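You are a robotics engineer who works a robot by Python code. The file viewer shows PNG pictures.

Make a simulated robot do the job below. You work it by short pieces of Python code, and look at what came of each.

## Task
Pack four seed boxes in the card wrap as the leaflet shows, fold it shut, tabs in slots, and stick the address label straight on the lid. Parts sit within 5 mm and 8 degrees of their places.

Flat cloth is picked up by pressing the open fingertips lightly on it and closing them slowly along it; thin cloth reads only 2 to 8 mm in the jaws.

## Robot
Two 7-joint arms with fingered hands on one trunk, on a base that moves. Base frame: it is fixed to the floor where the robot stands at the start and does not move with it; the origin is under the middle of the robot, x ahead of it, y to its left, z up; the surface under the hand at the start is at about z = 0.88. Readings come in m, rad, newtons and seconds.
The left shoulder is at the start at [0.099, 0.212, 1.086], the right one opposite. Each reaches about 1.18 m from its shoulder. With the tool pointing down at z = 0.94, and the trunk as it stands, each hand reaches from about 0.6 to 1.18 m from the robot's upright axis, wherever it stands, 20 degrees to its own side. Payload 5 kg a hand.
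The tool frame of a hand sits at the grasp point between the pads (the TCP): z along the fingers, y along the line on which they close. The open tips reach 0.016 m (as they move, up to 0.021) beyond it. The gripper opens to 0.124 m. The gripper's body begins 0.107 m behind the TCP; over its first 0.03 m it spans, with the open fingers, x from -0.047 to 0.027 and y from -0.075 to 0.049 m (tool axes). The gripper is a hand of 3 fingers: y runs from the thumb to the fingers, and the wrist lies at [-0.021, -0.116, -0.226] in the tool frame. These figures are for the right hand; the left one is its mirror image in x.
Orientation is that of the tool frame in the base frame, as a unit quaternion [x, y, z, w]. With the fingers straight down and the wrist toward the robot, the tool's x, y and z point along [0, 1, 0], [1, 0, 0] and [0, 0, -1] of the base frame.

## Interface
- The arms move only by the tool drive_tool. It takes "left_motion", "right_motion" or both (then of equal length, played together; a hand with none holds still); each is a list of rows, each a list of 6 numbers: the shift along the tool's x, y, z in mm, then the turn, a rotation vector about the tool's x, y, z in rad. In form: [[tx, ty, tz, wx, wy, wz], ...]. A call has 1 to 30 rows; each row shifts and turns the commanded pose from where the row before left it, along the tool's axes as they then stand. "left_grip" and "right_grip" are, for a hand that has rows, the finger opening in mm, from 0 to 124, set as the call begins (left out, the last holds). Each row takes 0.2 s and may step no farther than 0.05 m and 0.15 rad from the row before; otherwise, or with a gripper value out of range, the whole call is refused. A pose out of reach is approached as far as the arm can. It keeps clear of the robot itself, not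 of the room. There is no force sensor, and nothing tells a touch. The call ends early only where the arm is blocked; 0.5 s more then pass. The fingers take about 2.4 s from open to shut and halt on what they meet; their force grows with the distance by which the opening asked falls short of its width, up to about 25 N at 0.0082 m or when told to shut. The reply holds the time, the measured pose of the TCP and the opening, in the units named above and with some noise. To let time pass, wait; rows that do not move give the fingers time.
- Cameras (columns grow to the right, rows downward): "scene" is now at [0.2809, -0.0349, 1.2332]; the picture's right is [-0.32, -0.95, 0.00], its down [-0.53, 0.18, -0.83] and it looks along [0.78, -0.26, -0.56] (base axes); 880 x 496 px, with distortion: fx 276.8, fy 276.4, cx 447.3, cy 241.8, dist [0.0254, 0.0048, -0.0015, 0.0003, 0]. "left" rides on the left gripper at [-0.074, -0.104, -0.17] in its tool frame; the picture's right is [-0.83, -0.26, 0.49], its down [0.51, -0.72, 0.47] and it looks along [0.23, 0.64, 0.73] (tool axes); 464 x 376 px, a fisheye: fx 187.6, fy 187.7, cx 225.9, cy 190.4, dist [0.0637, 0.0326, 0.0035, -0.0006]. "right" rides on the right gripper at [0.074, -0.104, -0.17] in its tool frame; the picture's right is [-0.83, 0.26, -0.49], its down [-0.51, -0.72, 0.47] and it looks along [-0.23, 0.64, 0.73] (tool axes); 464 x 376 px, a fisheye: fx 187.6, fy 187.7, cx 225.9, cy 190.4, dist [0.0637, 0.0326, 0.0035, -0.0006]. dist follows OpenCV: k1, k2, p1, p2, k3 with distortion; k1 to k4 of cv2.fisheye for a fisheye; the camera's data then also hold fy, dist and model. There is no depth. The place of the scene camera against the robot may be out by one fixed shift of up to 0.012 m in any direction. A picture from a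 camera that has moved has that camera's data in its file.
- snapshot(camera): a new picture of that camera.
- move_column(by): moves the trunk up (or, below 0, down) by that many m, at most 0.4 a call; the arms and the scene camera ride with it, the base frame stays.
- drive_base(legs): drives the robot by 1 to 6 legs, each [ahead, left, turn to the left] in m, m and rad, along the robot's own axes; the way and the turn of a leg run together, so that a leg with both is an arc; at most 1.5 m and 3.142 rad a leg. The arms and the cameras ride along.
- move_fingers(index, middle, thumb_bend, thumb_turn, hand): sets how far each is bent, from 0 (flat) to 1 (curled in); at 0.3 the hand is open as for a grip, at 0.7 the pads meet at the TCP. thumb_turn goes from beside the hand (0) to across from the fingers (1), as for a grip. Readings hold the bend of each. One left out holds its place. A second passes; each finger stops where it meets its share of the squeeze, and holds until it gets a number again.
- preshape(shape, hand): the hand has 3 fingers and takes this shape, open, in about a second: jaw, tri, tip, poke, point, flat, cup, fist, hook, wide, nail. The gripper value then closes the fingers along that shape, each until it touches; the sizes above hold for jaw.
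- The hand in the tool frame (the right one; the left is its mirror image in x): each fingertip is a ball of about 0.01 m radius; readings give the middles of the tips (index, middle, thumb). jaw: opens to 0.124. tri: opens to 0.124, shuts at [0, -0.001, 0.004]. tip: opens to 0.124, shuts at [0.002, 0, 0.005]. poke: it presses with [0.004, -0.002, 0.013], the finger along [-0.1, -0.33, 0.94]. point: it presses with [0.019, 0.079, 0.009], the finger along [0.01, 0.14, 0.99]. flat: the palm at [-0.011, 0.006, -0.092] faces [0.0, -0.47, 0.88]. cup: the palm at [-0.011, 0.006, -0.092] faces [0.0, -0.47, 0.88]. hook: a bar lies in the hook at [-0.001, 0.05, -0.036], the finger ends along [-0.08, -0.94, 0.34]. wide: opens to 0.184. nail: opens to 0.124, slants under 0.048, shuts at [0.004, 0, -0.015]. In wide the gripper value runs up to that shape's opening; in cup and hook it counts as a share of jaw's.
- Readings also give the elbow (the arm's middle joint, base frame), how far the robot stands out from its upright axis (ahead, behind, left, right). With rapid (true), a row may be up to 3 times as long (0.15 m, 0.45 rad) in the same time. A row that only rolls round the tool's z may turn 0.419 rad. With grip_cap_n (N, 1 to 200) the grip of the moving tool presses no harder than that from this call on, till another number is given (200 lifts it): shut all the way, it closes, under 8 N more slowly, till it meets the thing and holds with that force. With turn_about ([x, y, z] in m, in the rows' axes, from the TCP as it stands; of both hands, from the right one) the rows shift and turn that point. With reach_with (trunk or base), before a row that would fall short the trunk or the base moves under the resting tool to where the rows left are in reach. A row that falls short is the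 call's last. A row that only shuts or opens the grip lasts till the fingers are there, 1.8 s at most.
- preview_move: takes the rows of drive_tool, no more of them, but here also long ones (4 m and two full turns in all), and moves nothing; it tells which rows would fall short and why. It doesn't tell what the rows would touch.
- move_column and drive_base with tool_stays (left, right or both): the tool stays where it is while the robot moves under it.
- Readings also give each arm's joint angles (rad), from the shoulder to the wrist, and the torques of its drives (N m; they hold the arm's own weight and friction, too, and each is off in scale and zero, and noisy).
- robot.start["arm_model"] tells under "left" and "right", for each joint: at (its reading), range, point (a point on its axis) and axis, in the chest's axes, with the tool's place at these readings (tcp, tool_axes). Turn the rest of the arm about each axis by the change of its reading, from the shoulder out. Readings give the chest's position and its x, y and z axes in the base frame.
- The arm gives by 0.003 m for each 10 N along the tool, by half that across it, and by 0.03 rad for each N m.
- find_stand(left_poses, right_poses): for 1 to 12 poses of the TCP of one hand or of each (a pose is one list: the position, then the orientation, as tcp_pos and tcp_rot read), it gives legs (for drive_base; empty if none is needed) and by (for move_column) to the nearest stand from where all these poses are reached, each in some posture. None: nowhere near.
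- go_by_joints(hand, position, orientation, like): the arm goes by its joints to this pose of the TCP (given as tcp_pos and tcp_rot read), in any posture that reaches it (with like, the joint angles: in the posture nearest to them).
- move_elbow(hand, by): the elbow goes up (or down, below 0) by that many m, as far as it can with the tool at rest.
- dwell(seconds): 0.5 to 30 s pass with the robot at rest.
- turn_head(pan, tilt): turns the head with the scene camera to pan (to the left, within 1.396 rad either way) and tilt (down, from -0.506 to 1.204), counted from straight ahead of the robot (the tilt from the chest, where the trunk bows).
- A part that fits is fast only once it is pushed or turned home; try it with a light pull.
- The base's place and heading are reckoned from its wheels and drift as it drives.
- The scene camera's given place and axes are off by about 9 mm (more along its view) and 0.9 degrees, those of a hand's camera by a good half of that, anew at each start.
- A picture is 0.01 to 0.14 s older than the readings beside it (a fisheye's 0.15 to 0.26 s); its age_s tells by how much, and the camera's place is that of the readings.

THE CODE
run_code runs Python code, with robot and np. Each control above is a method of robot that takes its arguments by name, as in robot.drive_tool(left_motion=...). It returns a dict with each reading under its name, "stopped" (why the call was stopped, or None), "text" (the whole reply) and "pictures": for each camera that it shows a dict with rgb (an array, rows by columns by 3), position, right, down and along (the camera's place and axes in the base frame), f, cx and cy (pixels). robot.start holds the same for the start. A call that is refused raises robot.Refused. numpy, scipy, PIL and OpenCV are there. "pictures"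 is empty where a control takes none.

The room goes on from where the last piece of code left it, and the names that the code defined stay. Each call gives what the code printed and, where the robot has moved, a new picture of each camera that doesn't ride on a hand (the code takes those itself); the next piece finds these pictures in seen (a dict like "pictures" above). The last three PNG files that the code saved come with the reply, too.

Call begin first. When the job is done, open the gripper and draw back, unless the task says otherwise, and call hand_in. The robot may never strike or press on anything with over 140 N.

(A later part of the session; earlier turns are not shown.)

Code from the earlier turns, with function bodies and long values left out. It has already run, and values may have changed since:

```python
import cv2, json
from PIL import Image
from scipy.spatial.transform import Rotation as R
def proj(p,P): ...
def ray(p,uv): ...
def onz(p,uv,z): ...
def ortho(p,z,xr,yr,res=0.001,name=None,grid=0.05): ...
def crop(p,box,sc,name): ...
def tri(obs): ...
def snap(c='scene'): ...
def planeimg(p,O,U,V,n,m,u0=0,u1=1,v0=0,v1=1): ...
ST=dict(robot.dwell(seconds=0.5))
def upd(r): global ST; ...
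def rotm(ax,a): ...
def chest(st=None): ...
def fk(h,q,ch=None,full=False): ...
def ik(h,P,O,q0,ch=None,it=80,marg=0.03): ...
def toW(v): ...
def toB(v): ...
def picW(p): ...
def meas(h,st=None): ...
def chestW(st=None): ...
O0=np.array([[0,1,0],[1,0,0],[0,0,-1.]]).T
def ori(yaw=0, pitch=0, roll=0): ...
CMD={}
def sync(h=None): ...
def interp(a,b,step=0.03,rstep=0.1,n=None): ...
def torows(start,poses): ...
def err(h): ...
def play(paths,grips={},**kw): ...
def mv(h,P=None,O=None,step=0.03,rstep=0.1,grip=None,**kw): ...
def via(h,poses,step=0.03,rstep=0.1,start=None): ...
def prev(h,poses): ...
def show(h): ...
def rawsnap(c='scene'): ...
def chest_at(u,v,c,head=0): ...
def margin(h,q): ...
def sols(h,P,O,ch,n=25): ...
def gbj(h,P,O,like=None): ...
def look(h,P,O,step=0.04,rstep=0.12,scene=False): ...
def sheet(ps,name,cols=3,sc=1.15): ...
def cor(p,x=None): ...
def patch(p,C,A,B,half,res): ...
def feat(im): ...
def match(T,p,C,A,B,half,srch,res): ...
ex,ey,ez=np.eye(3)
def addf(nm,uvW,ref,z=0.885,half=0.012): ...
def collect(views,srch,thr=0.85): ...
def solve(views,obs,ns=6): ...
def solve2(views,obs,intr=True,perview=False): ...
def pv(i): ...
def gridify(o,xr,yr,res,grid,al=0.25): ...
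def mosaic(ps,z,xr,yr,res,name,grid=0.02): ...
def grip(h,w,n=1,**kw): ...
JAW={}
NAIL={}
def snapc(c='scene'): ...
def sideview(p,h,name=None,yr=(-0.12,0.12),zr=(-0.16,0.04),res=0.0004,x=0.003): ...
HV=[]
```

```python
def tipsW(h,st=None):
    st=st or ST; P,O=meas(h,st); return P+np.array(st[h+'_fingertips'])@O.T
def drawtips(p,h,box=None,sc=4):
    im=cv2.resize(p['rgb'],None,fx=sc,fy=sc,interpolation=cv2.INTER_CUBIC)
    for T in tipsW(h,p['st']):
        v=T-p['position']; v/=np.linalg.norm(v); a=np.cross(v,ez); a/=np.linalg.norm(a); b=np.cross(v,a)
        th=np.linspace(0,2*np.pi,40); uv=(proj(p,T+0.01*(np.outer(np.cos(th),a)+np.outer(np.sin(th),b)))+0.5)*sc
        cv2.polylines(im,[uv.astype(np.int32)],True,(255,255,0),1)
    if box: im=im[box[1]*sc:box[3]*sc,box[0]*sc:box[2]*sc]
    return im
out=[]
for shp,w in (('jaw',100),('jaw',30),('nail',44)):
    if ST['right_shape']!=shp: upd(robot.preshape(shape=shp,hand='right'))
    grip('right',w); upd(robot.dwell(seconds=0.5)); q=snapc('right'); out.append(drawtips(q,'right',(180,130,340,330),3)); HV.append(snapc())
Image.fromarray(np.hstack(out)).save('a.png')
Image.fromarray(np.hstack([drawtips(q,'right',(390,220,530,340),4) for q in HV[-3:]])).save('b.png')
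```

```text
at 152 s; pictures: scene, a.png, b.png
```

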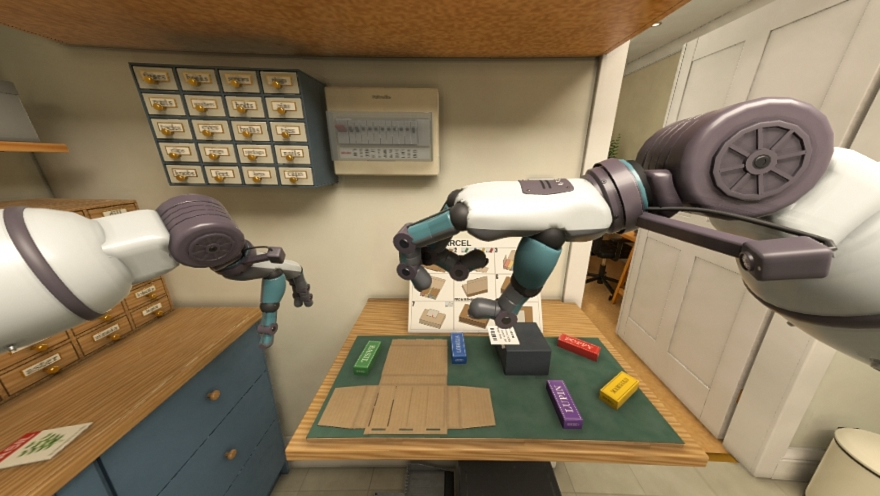

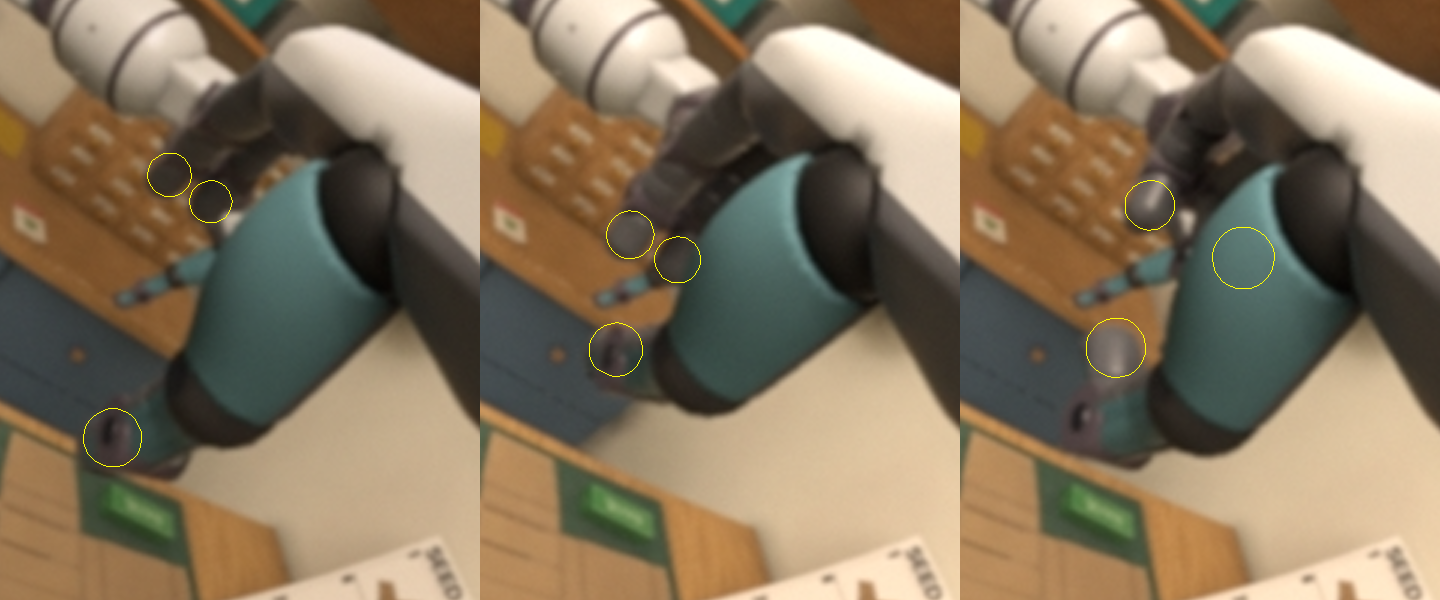

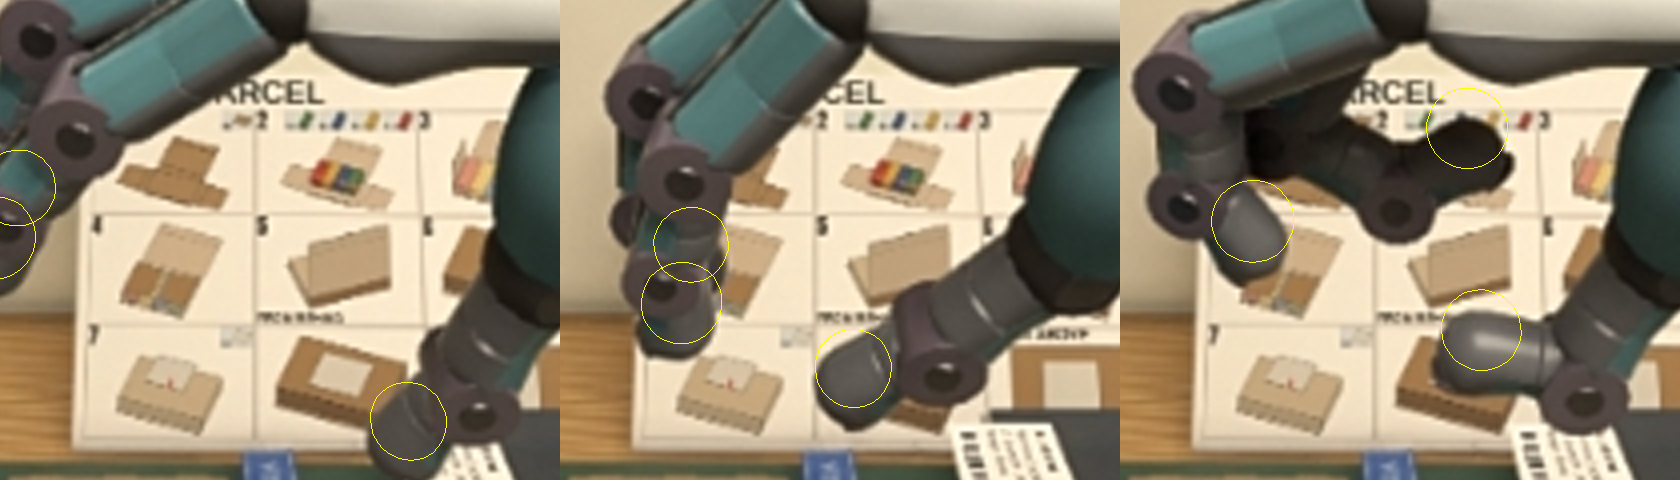

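```python
upd(robot.turn_head(pan=0,tilt=0.75))
upd(robot.preshape(shape='jaw',hand='right'))
play({'right':via('right',[((0.42,-0.1,1.2),ori(45)),((0.51,-0.095,1.0),ori(0))],0.04,0.12)},{'right':30}); show('right')
mv('right',(0.51,-0.095,0.918),step=0.015); show('right')
def jac_force(h,dtau):
    p,o,pts,axs=fk(h,ST[h+'_joint angles'],chestW(),True)
    J=np.cross(axs,p-pts)
    return np.linalg.lstsq(J[:6]/np.array([3,3,2,2,1,1])[:,None],np.asarray(dtau)[:6]/np.array([3,3,2,2,1,1]),rcond=None)[0]
t0=np.array(ST['right_joint torques'])
for z in np.arange(0.916,0.898,-0.002):
    mv('right',(0.51,-0.095,z))
    e=err('right'); print(round(z,4),e[0],e[1],np.round(tipsW('right')[:,2],4),np.round(np.array(ST['right_joint torques'])-t0,2),ST['right_gripper_width'])
    if e[0][2]>3: break
mv('right',(0.51,-0.095,0.95),step=0.02); show('right')
```

```text
right P [ 0.5092 -0.0965  1.0012] err [-0.8 -1.5  1.2] [ 0.09 -0.07  0.12] w 0.0309 q [1.805, 0.894, -1.269, 2.026, 0.899, -1.426, 1.094] elb [ 0.163 -0.491  1.157]
right P [ 0.5103 -0.0962  0.9181] err [ 0.3 -1.2  0.1] [-0.09  0.07 -0.37] w 0.0306 q [1.714, 0.892, -1.339, 2.007, 0.778, -1.333, 1.145] elb [ 0.157 -0.492  1.128]
0.916 [ 0.1 -0.  -0.4] [-0.09  0.07 -0.37] [0.9107 0.9112 0.9124] [ 0.68 -1.   -0.4  -0.57  0.03  0.07  0.01] 0.0306
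0.914 [ 0.3 -1.3 -0.4] [-0.07 -0.09 -0.37] [0.9087 0.9093 0.9104] [ 0.47 -0.93 -0.52 -0.74  0.08  0.08 -0.01] 0.0306
0.912 [ 0.7 -0.1 -0.4] [-0.07 -0.09 -0.37] [0.9067 0.9073 0.9084] [ 0.3  -0.71 -0.12 -0.74  0.04  0.08 -0.04] 0.0306
0.91 [-0.7 -0.7 -0.8] [-0.07 -0.09 -0.37] [0.9043 0.9049 0.906 ] [ 0.73 -0.61  0.02 -0.65 -0.03  0.01 -0.03] 0.0306
0.908 [0.8 0.2 0.3] [-0.07 -0.09 -0.37] [0.9034 0.904  0.9051] [-1.03 -0.63 -0.96 -0.91  0.18  0.04 -0.11] 0.0306
0.906 [0.5 0.3 2.3] [-0.07 -0.09 -0.37] [0.9034 0.904  0.9051] [-2.89 -1.04 -3.13 -1.39  0.77 -0.25 -0.14] 0.0305
0.904 [0.3 0.4 4.5] [ 0.09 -0.07 -0.21] [0.9032 0.9041 0.9041] [-5.89 -1.47 -5.51 -2.05  0.73 -0.3  -0.07] 0.0285
right P [ 0.5101 -0.0956  0.9499] err [ 0.1 -0.6 -0.1] [-0.07 -0.09 -0.21] w 0.0285 q [1.759, 0.895, -1.321, 2.019, 0.827, -1.368, 1.131] elb [ 0.159 -0.491  1.139]
at 165 s; pictures: scene
```

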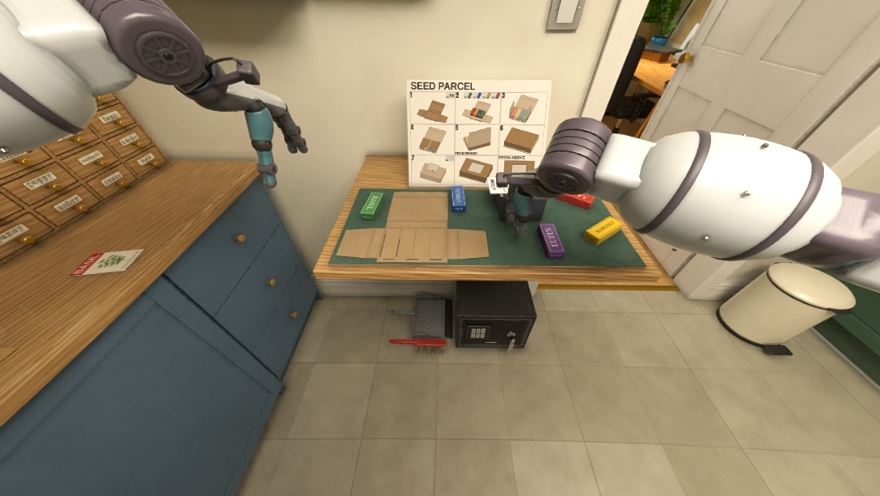

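```python
ZM=0.8895; ZC=0.8922
BOX=dict(green=[0.640,0.2695,-5.9],blue=[0.679,0.0348,2.0],red=[0.686,-0.2998,50.8],yellow=[0.5408,-0.3258,-54.7])
def boxc(b,z0,Lx=0.100,Wy=0.037,Hz=0.025):
    u,v,yaw=b; Rz=R.from_euler('z',yaw,degrees=True).as_matrix()
    c=np.array([[sx*Lx/2,sy*Wy/2,z] for z in (Hz,0) for sx,sy in ((1,1),(1,-1),(-1,-1),(-1,1))])
    return c@Rz.T+np.array([u,v,z0])
def seg(a,b,n=12): return np.linspace(a,b,n)
def boxlines(c):
    return [seg(c[i],c[j]) for i,j in [(0,1),(1,2),(2,3),(3,0),(4,5),(5,6),(6,7),(7,4),(0,4),(1,5),(2,6),(3,7)]]
def vcam(p,T,fov=0.1,n=700,up=ez):
    # virtual pinhole aimed at T; fov = half width in m at T
    T=np.asarray(T,float); a=T-p['position']; d=np.linalg.norm(a); a/=d
    r=np.cross(a,up)
    if np.linalg.norm(r)<0.35: r=np.cross(a,ex)
    r/=np.linalg.norm(r); dn=np.cross(a,r); f=n/2/(fov/d)
    g=(np.arange(n)-n/2)/f; X,Y=np.meshgrid(g,g)
    P=p['position']+a+X.ravel()[:,None]*r+Y.ravel()[:,None]*dn
    uv=proj(p,P).reshape(n,n,2).astype(np.float32)
    im=cv2.remap(p['rgb'],uv[...,0],uv[...,1],cv2.INTER_CUBIC)
    return dict(rgb=im,position=p['position'],right=r,down=dn,along=a,f=f,fy=f,cx=n/2,cy=n/2,dist=np.zeros(5),model='radial',st=p.get('st'))
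def draw(q,lines=(),tips=(),col=(255,255,0),al=0.6):
    im=q['rgb'].copy()
    for l in lines: cv2.polylines(im,[np.round(proj(q,l)*8).astype(np.int32)],False,col,1,cv2.LINE_AA,3)
    for h in tips:
        for T in tipsW(h,q['st']):
            uv=proj(q,T)[0]; rr=0.01*q['f']/((T-q['position'])@q['along'])
            if rr>0 and np.abs(uv).max()<5000: cv2.circle(im,(int(uv[0]),int(uv[1])),int(rr),(0,255,255),1,cv2.LINE_AA)
    return cv2.addWeighted(im,al,q['rgb'],1-al,0)
def save(ims,name='a.png',cols=None):
    ims=list(ims); cols=cols or len(ims)
    while len(ims)%cols: ims.append(np.zeros_like(ims[0]))
    Image.fromarray(np.vstack([np.hstack(ims[i:i+cols]) for i in range(0,len(ims),cols)])).save(name)
def still(c):
    upd(robot.dwell(seconds=0.5)); return snapc(c)
def gpose(h,b,z):
    O=ori(b[2]); off=0.003 if h=='right' else -0.003
    return np.array([b[0],b[1],z])+O[:,0]*off,O
mv('right',(0.51,-0.2,1.08))
P,O=gpose('left',BOX['green'],0.96)
print(prev('left',[(P+[0,0,0.05],O),(P,O),(P-[0,0,0.05],O)])[:100])
play({'left':via('left',[(P+[0,0,0.05],O),(P,O)])},{'left':122}); show('left')
q=still('left'); qs=snapc()
b=BOX['green']
save([draw(vcam(x,(b[0],b[1],0.92)),boxlines(boxc(b,ZM)),['left']) for x in (q,qs)])
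```

```text
every row is in reach
left fingertips at the last pose, as now bent (base frame): [[0.748, 0.066, 0.
left P [0.6383 0.2672 0.9588] err [-1.4  0.7 -1.2] [-0.01  0.16  0.03] w 0.1145 q [1.951, 0.801, -1.508, 1.635, 1.03, -1.1, 0.841] elb [0.203 0.6   1.193]
at 169 s; pictures: scene, a.png
```

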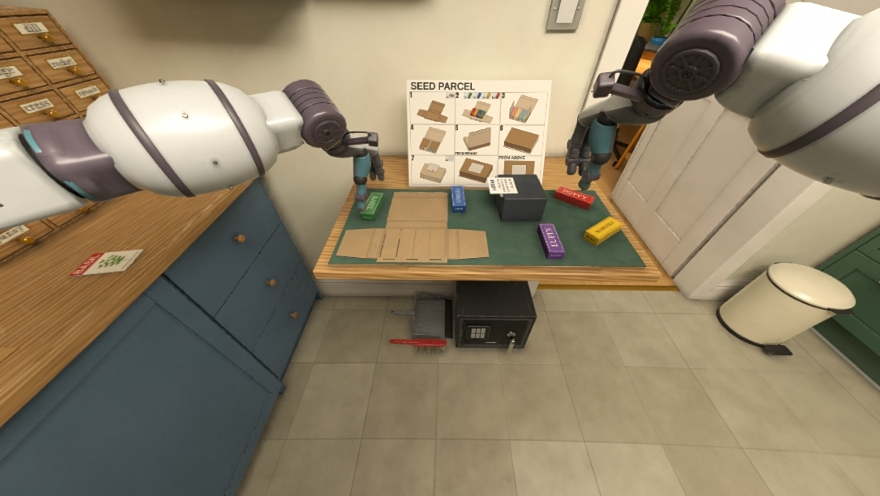

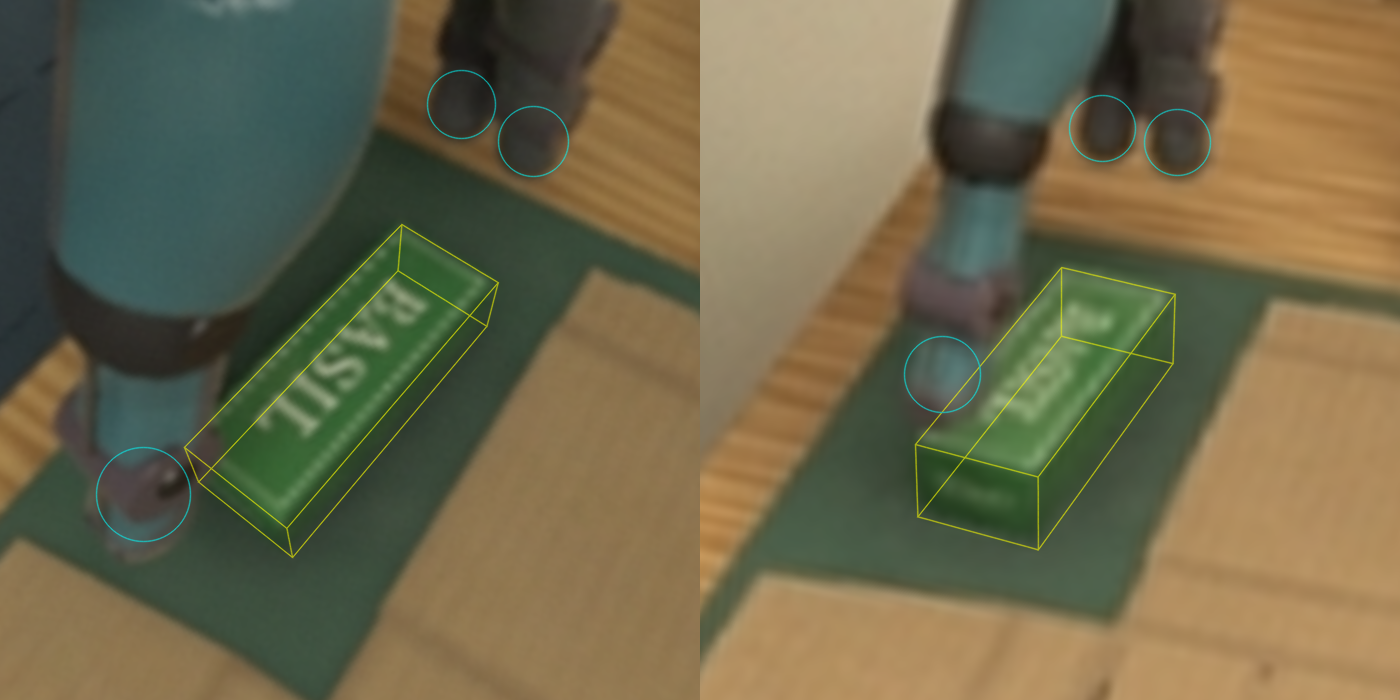

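```python
def fix(h,P,O=None,tol=0.0007,n=2):
    # trim the command so that the measured pose meets the wanted one (free air only)
    for _ in range(n):
        e=np.asarray(P)-meas(h)[0]
        if np.linalg.norm(e)<tol: break
        mv(h,CMD[h][0]+e)
grip('left',124); print(ST['left_gripper_width'])
P,O=gpose('left',BOX['green'],0.9125)
mv('left',P,O,step=0.012); show('left'); print(np.round(tipsW('left'),4))
grip('left',80,grip_cap_n=8); show('left'); 
grip('left',None,n=3); show('left'); print(ST['left_fingertips'])
mv('left',P+[0,0,0.05],O,step=0.012); show('left')
q=still('left'); qs=snapc()
def heldc(h,rel,st=None):
    # rel: box bottom centre in tool frame + yaw offset
    P,O=meas(h,st); c=boxc([0,0,rel[3]],0); c=c@O0  # world-like -> tool axes
    return P+(c+np.array(rel[:3]))@O.T
rel=[0.003,0,0.023,0]
c=heldc('left',rel)
save([draw(vcam(x,c.mean(0)),boxlines(c),['left']) for x in (q,qs)])
```

```text
0.1239
left P [0.6376 0.268  0.9119] err [-2.1  1.5 -0.6] [0.07 0.09 0.03] w 0.1239 q [1.906, 0.796, -1.532, 1.623, 0.977, -1.045, 0.869] elb [0.198 0.602 1.174]
[[0.7064 0.2516 0.9079]
 [0.7111 0.2768 0.9072]
 [0.5654 0.2759 0.9096]]
left P [0.6376 0.2679 0.9119] err [-2.1  1.4 -0.6] [-0.01  0.16  0.03] w 0.099 q [1.906, 0.796, -1.532, 1.623, 0.979, -1.045, 0.869] elb [0.203 0.599 1.174]
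left P [0.6376 0.2679 0.9119] err [-2.1  1.4 -0.6] [-0.01  0.16  0.03] w 0.0991 q [1.906, 0.794, -1.532, 1.623, 0.979, -1.047, 0.869] elb [0.203 0.599 1.174]
[[-0.0083, 0.0564, 0.0049], [0.0154, 0.058, 0.0056], [0.0, -0.058, 0.0038]]
left P [0.6383 0.267  0.9618] err [-1.4  0.5 -0.7] [0.07 0.09 0.03] w 0.0991 q [1.95, 0.799, -1.503, 1.634, 1.03, -1.103, 0.84] elb [0.198 0.603 1.193]
at 177 s; pictures: scene, a.png
```

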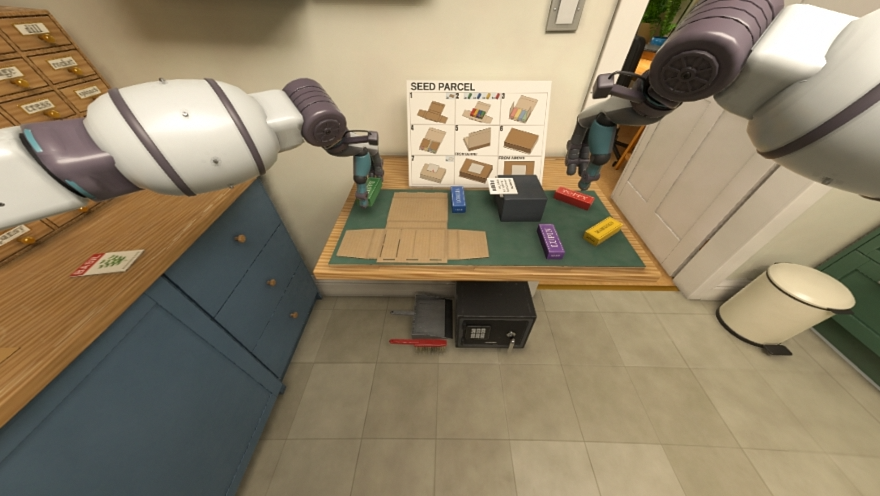

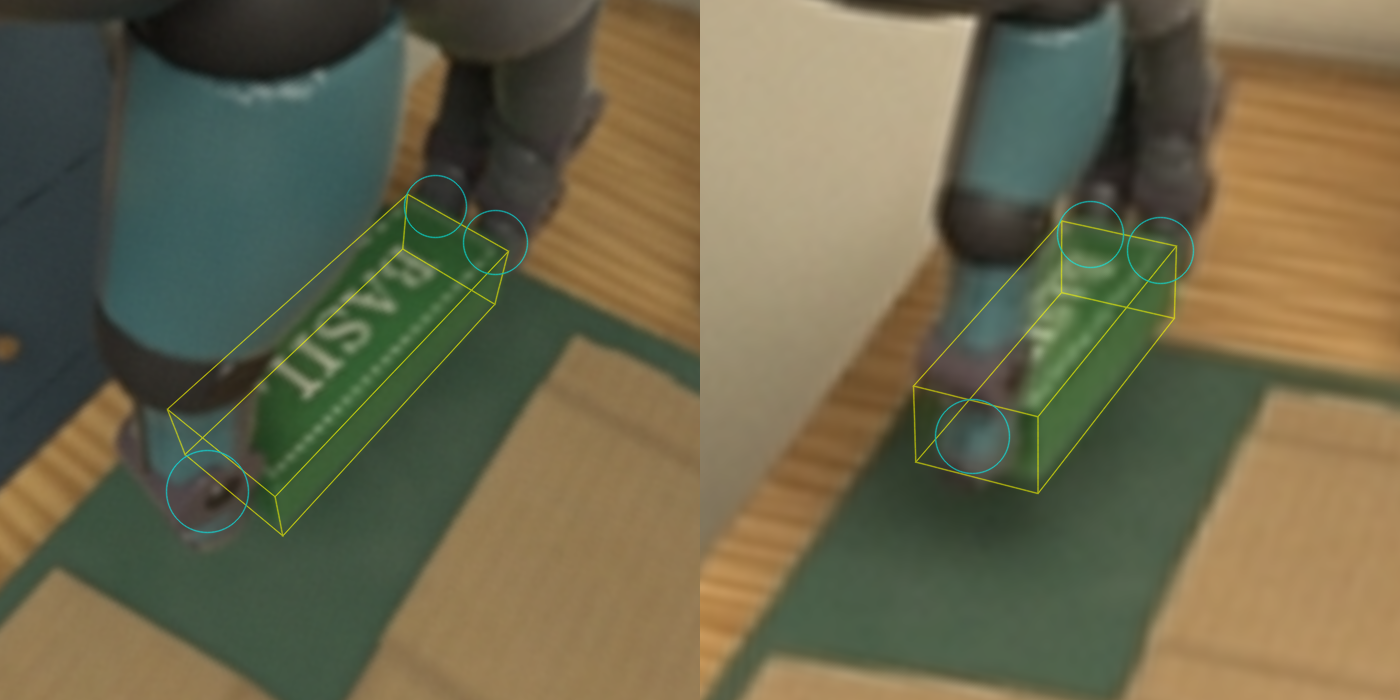

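```python
CARD=[0.5075,0.1458,-0.3]   # centre of the box field
def cardpt(a,b,z=ZC,card=None):
    c=card or CARD; t=np.radians(c[2]); return np.array([c[0]+a*np.cos(t)-b*np.sin(t),c[1]+a*np.sin(t)+b*np.cos(t),z])
def poly(pts,close=True,z=ZC,card=None):
    P=[cardpt(p[0],p[1],p[2] if len(p)>2 else z,card) for p in pts]
    if close: P.append(P[0])
    return np.vstack([seg(a,b) for a,b in zip(P[:-1],P[1:])])
def cardlines(card=None,flat=True):
    L_=[poly([(-0.0655,0.0807),(-0.0655,-0.0807),(0.054,-0.0807),(0.054,0.0807)],card=card)]
    for b in (-0.054,0,0.054): L_.append(poly([(-0.0587,b-0.014),(-0.0587,b+0.014),(-0.0552,b+0.014),(-0.0552,b-0.014)],card=card))
    if flat:
        for s_ in (1,-1): L_.append(poly([(-0.055,s_*0.0807),(-0.055,s_*0.107),(-0.047,s_*0.179),(0.044,s_*0.179),(0.052,s_*0.107),(0.052,s_*0.0807)],False,card=card))
        L_.append(poly([(0.054,0.081),(0.221,0.081),(0.221,-0.081),(0.054,-0.081)],False,card=card))
    return L_
TGT={k:[*cardpt(0,b)[:2],CARD[2]] for k,b in dict(red=0.0563,yellow=0.0188,blue=-0.0188,green=-0.0563).items()}
def placepose(h,b,rel,dz=0):
    O=ori(b[2]-rel[3]); return np.array([b[0],b[1],ZC+dz])-O@np.array(rel[:3]),O
rel=[0.0035,0.0018,0.0225,0]
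P,O=placepose('left',TGT['green'],rel,0.005)
play({'left':via('left',[(P+[0,0,0.05],O)],0.03)+via('left',[(P,O)],0.012,start=(P+[0,0,0.05],O))}); fix('left',P); show('left')
q=still('left'); qs=snapc(); c=heldc('left',rel); print(c[4:].mean(0),TGT['green'])
save([draw(vcam(x,c.mean(0)),boxlines(c)+cardlines(),[]) for x in (q,qs)])
```

```text
left P [0.5047 0.0849 0.919 ] err [-2.2  1.   0.5] [-0.05 -0.25  0.25] w 0.099 q [1.904, 0.611, -1.573, 1.946, 0.78, -1.396, 1.403] elb [0.253 0.529 1.167]
[0.50679099 0.08839655 0.89640639] [np.float64(0.507205215236291), np.float64(0.08950077174646989), -0.3]
at 182 s; pictures: scene, a.png
```

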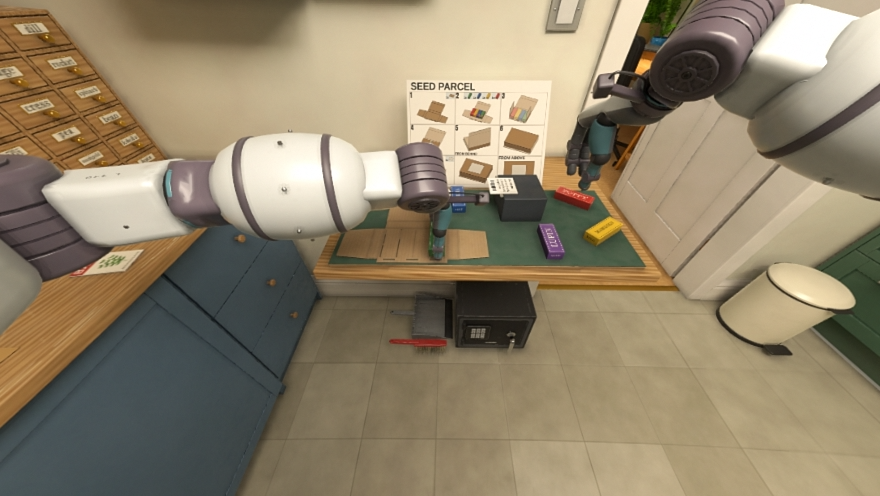

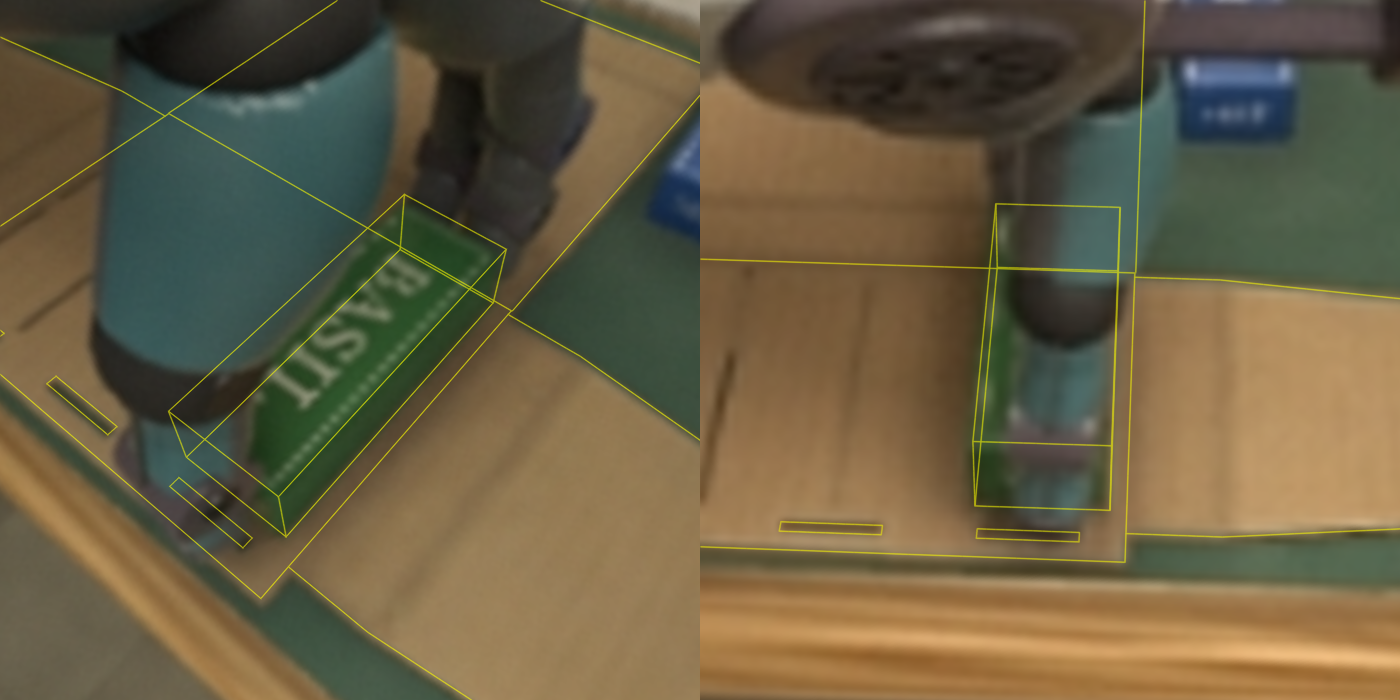

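```python
def tq(h): return np.array(ST[h+'_joint torques'])
def setdown(h,d):
    t0=tq(h); P=CMD[h][0].copy()
    for k in d:
        mv(h,P+k); print(np.round(meas(h)[0],4),err(h)[0],np.round(tq(h)-t0,1))
setdown('left',[np.array([0.0003,0.0005,-0.003]),np.array([0.0003,0.0005,-0.0048])])
grip('left',114); print(ST['left_gripper_width'])
mv('left',CMD['left'][0]+[0,0,0.06],step=0.012)
q=still('left')
mv('left',(0.55,0.38,1.05),ori())
P,O=gpose('right',BOX['blue'],0.96)
play({'right':via('right',[((0.56,0.0,1.07),O),(P+[0,0,0.07],O),(P,O)])},{'right':120}); fix('right',P); show('right')
q2=still('right'); qs=snapc(); b=BOX['blue']; g=boxc(TGT['green'],ZC)
save([draw(vcam(x,g.mean(0)),boxlines(g)+cardlines(),[]) for x in (q,qs)]+[draw(vcam(x,(b[0],b[1],0.92)),boxlines(boxc(b,ZM)),['right']) for x in (q2,qs)],cols=2)
```

```text
[0.5052 0.0852 0.9151] [-2.   0.7 -0.4] [-0.2 -0.6  0.2 -0.2 -0.1  0.1  0. ]
[0.506  0.0846 0.9149] [-1.2  0.1  1.2] [-0.7 -0.1 -0.9 -0.3  0.2 -0.2 -0.1]
0.1135
right P [0.6786 0.0372 0.96  ] err [-0.5 -0.3 -1.3] [0.07 0.09 0.16] w 0.1139 q [1.854, 0.471, -1.351, 1.452, 0.855, -1.283, 0.963] elb [ 0.281 -0.326  1.152]
at 193 s; pictures: scene, a.png
```

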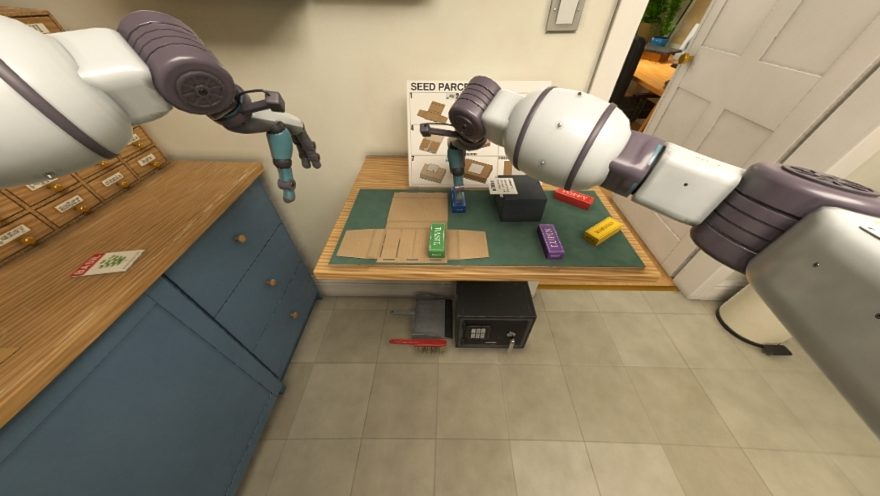

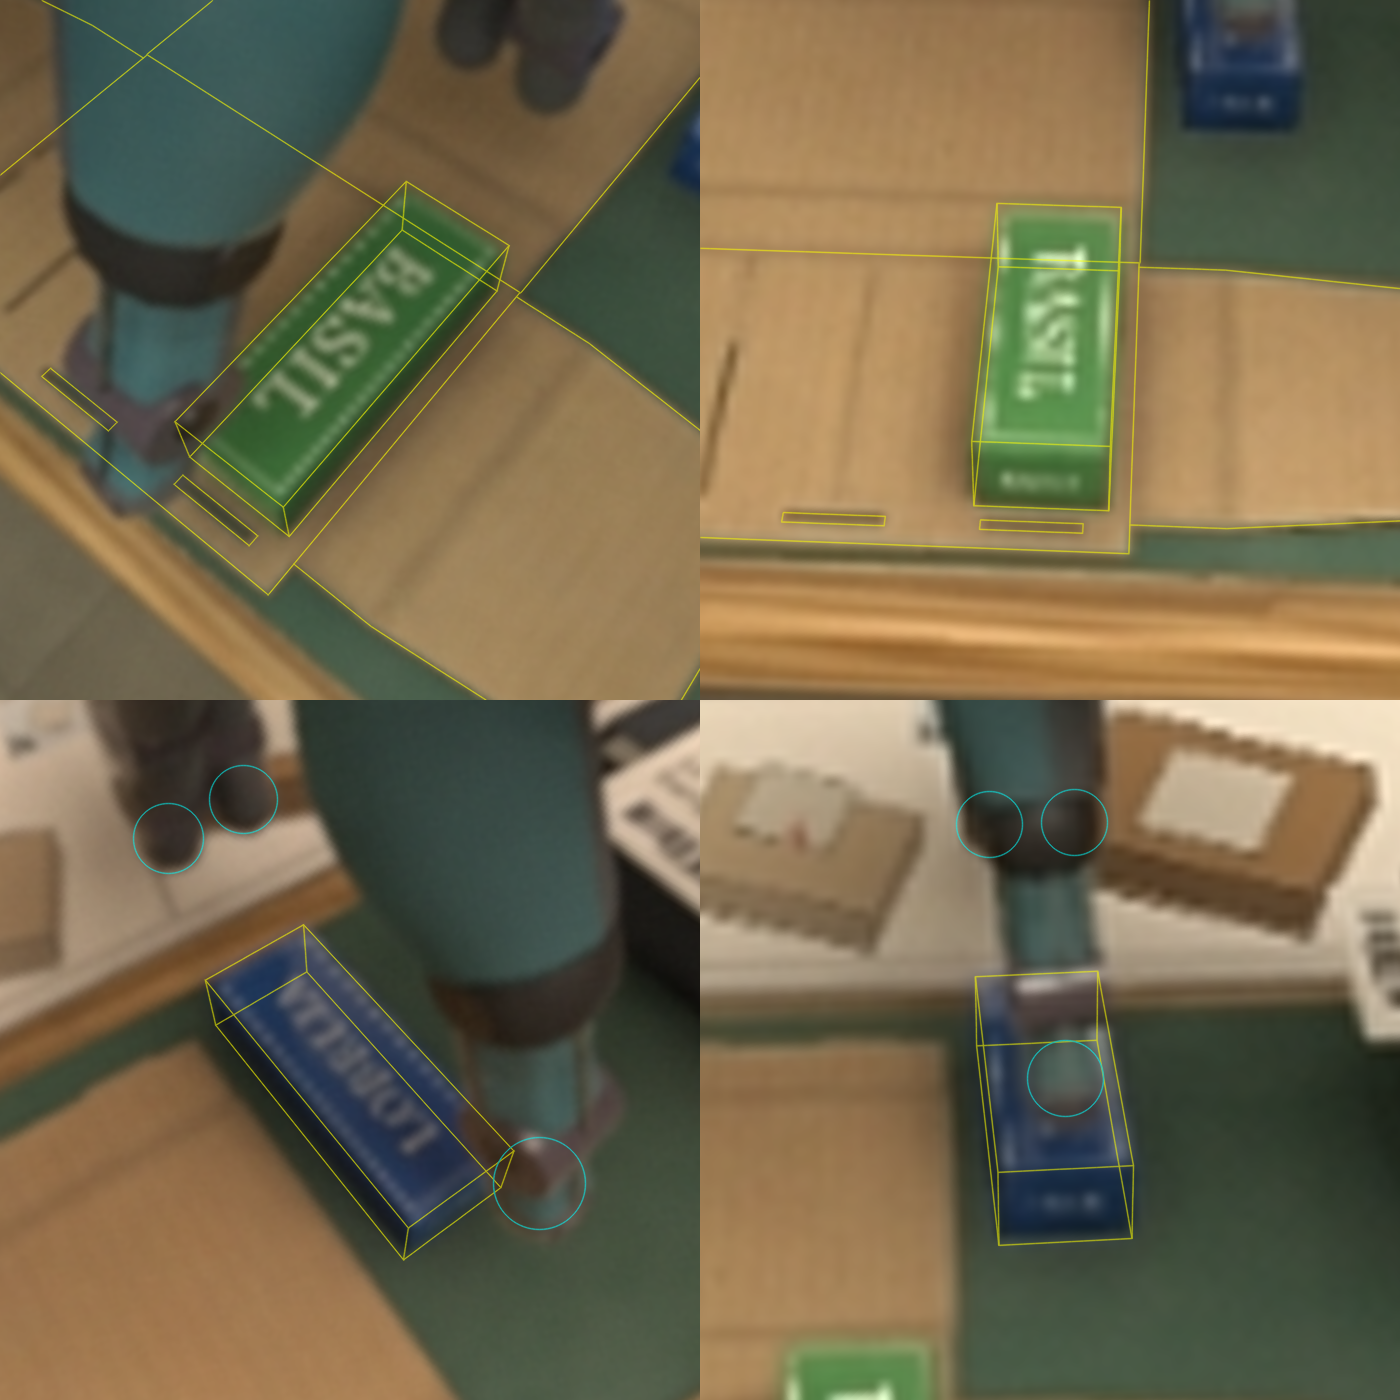

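```python
def pick(h,b,z=0.9122):
    P,O=gpose(h,b,z); d=P-meas(h)[0]
    mv(h,CMD[h][0]+d,O,step=0.012); show(h)
    grip(h,80,grip_cap_n=8); print('width',ST[h+'_gripper_width'],ST[h+'_fingertips'])
    Pm,Om=meas(h); rel=list(Om.T@(np.array([b[0],b[1],ZM])-Pm))+[0]
    mv(h,CMD[h][0]+[0,0,0.06],O,step=0.012); print('rel',np.round(rel,4),ST[h+'_gripper_width'])
    return rel
def hover(h,b,rel,dz=0.004,side=0.004,way=()):
    bb=[b[0],b[1]+side,b[2]]
    P,O=placepose(h,bb,rel,dz)
    play({h:via(h,list(way)+[(P+[0,0,0.045],O)],0.03)}); fix(h,P+[0,0,0.045],n=1)
    mv(h,CMD[h][0]-[0,0,0.045],step=0.012); show(h)
    q=still(h); qs=snapc(); c=heldc(h,rel); print(np.round(c[4:].mean(0),4),np.round(b,4))
    save([draw(vcam(x,c.mean(0)),boxlines(c)+cardlines(),[]) for x in (q,qs)])
    return q,qs
rel=pick('right',BOX['blue'])
q,qs=hover('right',TGT['blue'],rel)
```

```text
right P [0.6802 0.0377 0.912 ] err [ 0.7 -0.3 -1.5] [0.07 0.09 0.16] w 0.1139 q [1.796, 0.466, -1.36, 1.435, 0.805, -1.237, 0.977] elb [ 0.277 -0.322  1.122]
width 0.0962 [[0.0089, 0.0583, 0.0046], [-0.0148, 0.0592, 0.0053], [0.0002, -0.0571, 0.004]]
rel [-0.0029 -0.0013  0.0222  0.    ] 0.0962
right P [0.511  0.1334 0.9173] err [ 0.3 -0.7 -0.2] [0.16 0.02 0.09] w 0.0942 q [1.778, 0.445, -1.424, 1.854, 0.702, -1.531, 1.368] elb [ 0.277 -0.315  1.11 ]
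[0.5096 0.1304 0.8955] [ 0.5074  0.127  -0.3   ]
at 203 s; pictures: scene, a.png
```

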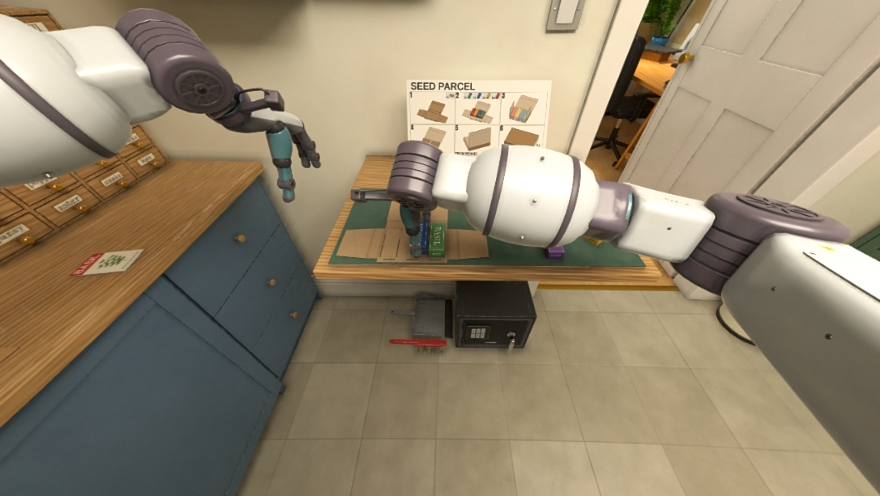

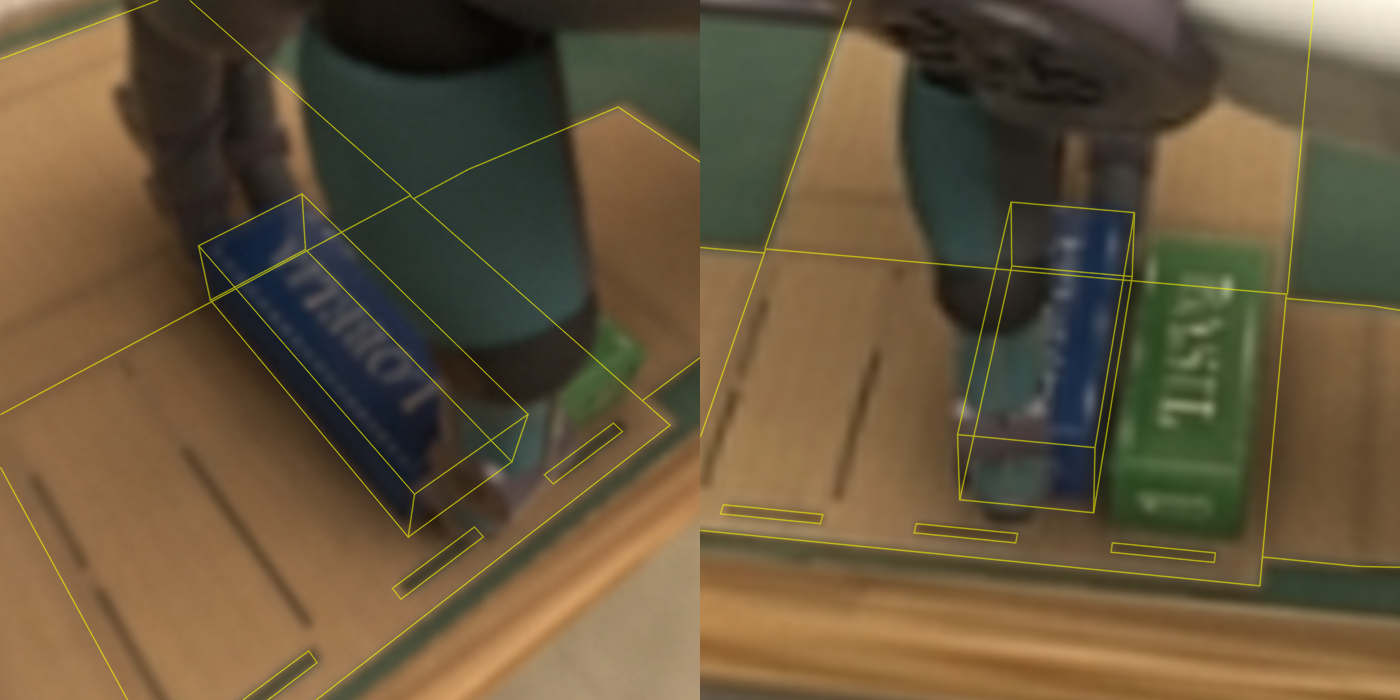

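```python
setdown('right',[np.array([-0.0035,-0.0032,-0.001]),np.array([-0.0035,-0.0032,-0.0036])])
grip('right',114); print(ST['right_gripper_width'])
mv('right',CMD['right'][0]+[0,0,0.07],step=0.012)
q=still('right')
b=BOX['yellow']; P,O=gpose('right',b,0.96)
print(prev('right',[((0.52,-0.1,1.05),ori(-20)),(P+[0,0,0.07],O),(P,O),(P-[0,0,0.05],O)])[:200])
play({'right':via('right',[((0.52,0.05,1.05),ori(0)),((0.52,-0.1,1.05),ori(-20)),(P+[0,0,0.07],O),(P,O)],0.035,0.12)}); fix('right',P); show('right')
q2=still('right'); qs=snapc(); g=boxc(TGT['blue'],ZC)
save([draw(vcam(x,g.mean(0)),boxlines(g)+cardlines(),[]) for x in (q,qs)]+[draw(vcam(x,(b[0],b[1],0.92)),boxlines(boxc(b,ZM)),['right']) for x in (q2,qs)],cols=2)
```

```text
[0.506  0.13   0.9161] [-1.2 -1.  -0.4] [-0.5  0.2  0.2  0.1 -0.2  0.1 -0. ]
[0.5065 0.1311 0.9133] [-0.6  0.1 -0.6] [-1.5  0.8 -0.6 -0.3 -0.  -0.  -0.1]
0.1116
every row is in reach
right fingertips at the last pose, as now bent (base frame): [[0.476, -0.51, 0.905], [0.454, -0.519, 0.905], [0.421, -0.387, 0.907]]
right P [ 0.5437 -0.3258  0.9601] err [-0.7 -2.1 -0.7] [-0.2   0.16 -0.07] w 0.1115 q [1.766, 1.007, -1.285, 1.812, 0.785, -1.731, 1.656] elb [ 0.124 -0.524  1.16 ]
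at 214 s; pictures: scene, a.png
```

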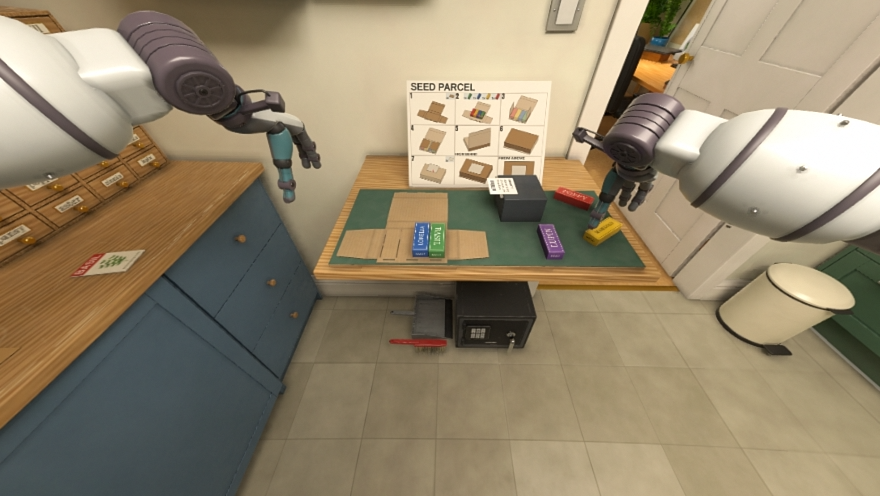

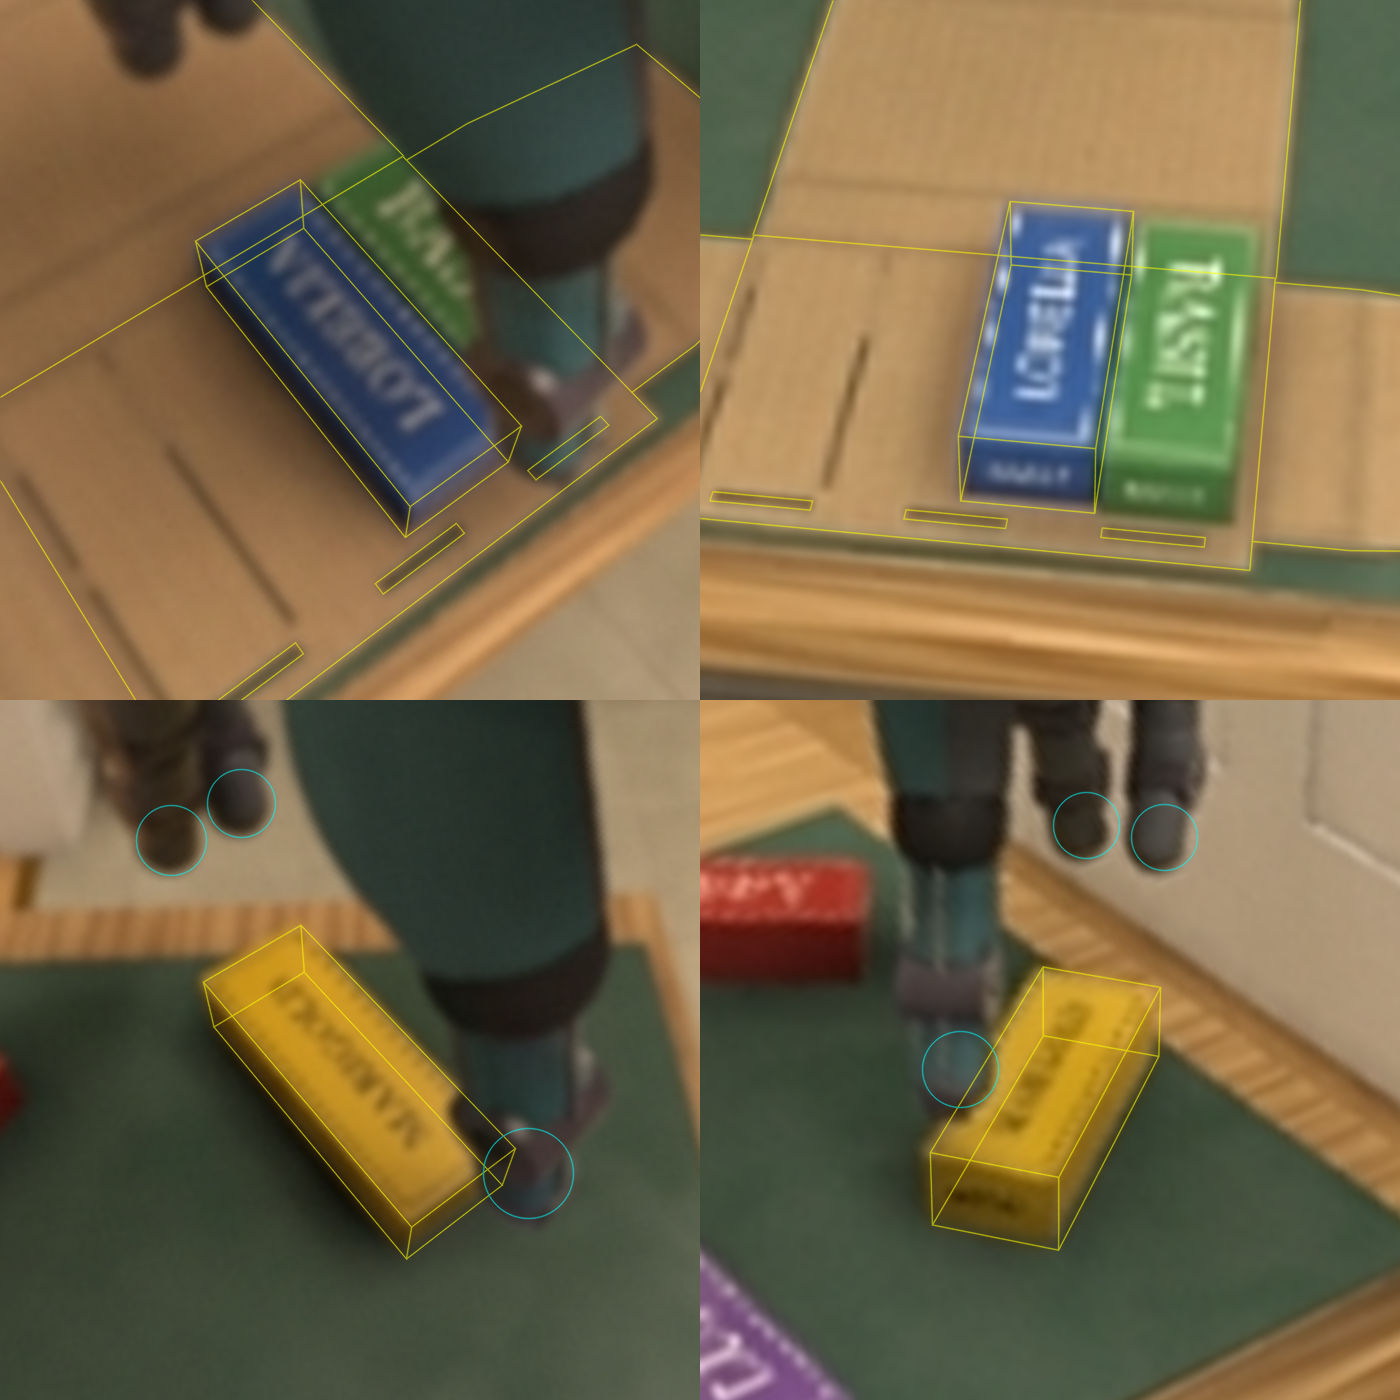

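```python
grip('right',124)
rel=pick('right',BOX['yellow'])
q,qs=hover('right',TGT['yellow'],rel,way=[((0.52,-0.3,1.03),ori(-45)),((0.50,-0.1,1.03),ori(-10)),((0.505,0.05,1.0),ori(0))])
```

```text
right P [ 0.544  -0.3225  0.9131] err [ 0.  -0.4  0.3] [-0.1   0.21 -0.07] w 0.1176 q [1.7, 0.997, -1.297, 1.796, 0.738, -1.681, 1.688] elb [ 0.121 -0.523  1.139]
width 0.0998 [[0.0084, 0.0609, 0.0057], [-0.0161, 0.0619, 0.0048], [-0.0007, -0.0561, 0.0036]]
rel [-0.0044  0.0009  0.0237  0.    ] 0.0989
right P [0.5065 0.1735 0.9197] err [0.2 0.4 0.4] [ 0.    0.   -0.16] w 0.0961 q [1.784, 0.365, -1.429, 1.813, 0.693, -1.564, 1.398] elb [ 0.29  -0.275  1.111]
[0.5072 0.1689 0.8958] [ 0.5076  0.1646 -0.3   ]
at 230 s; pictures: scene, a.png
```

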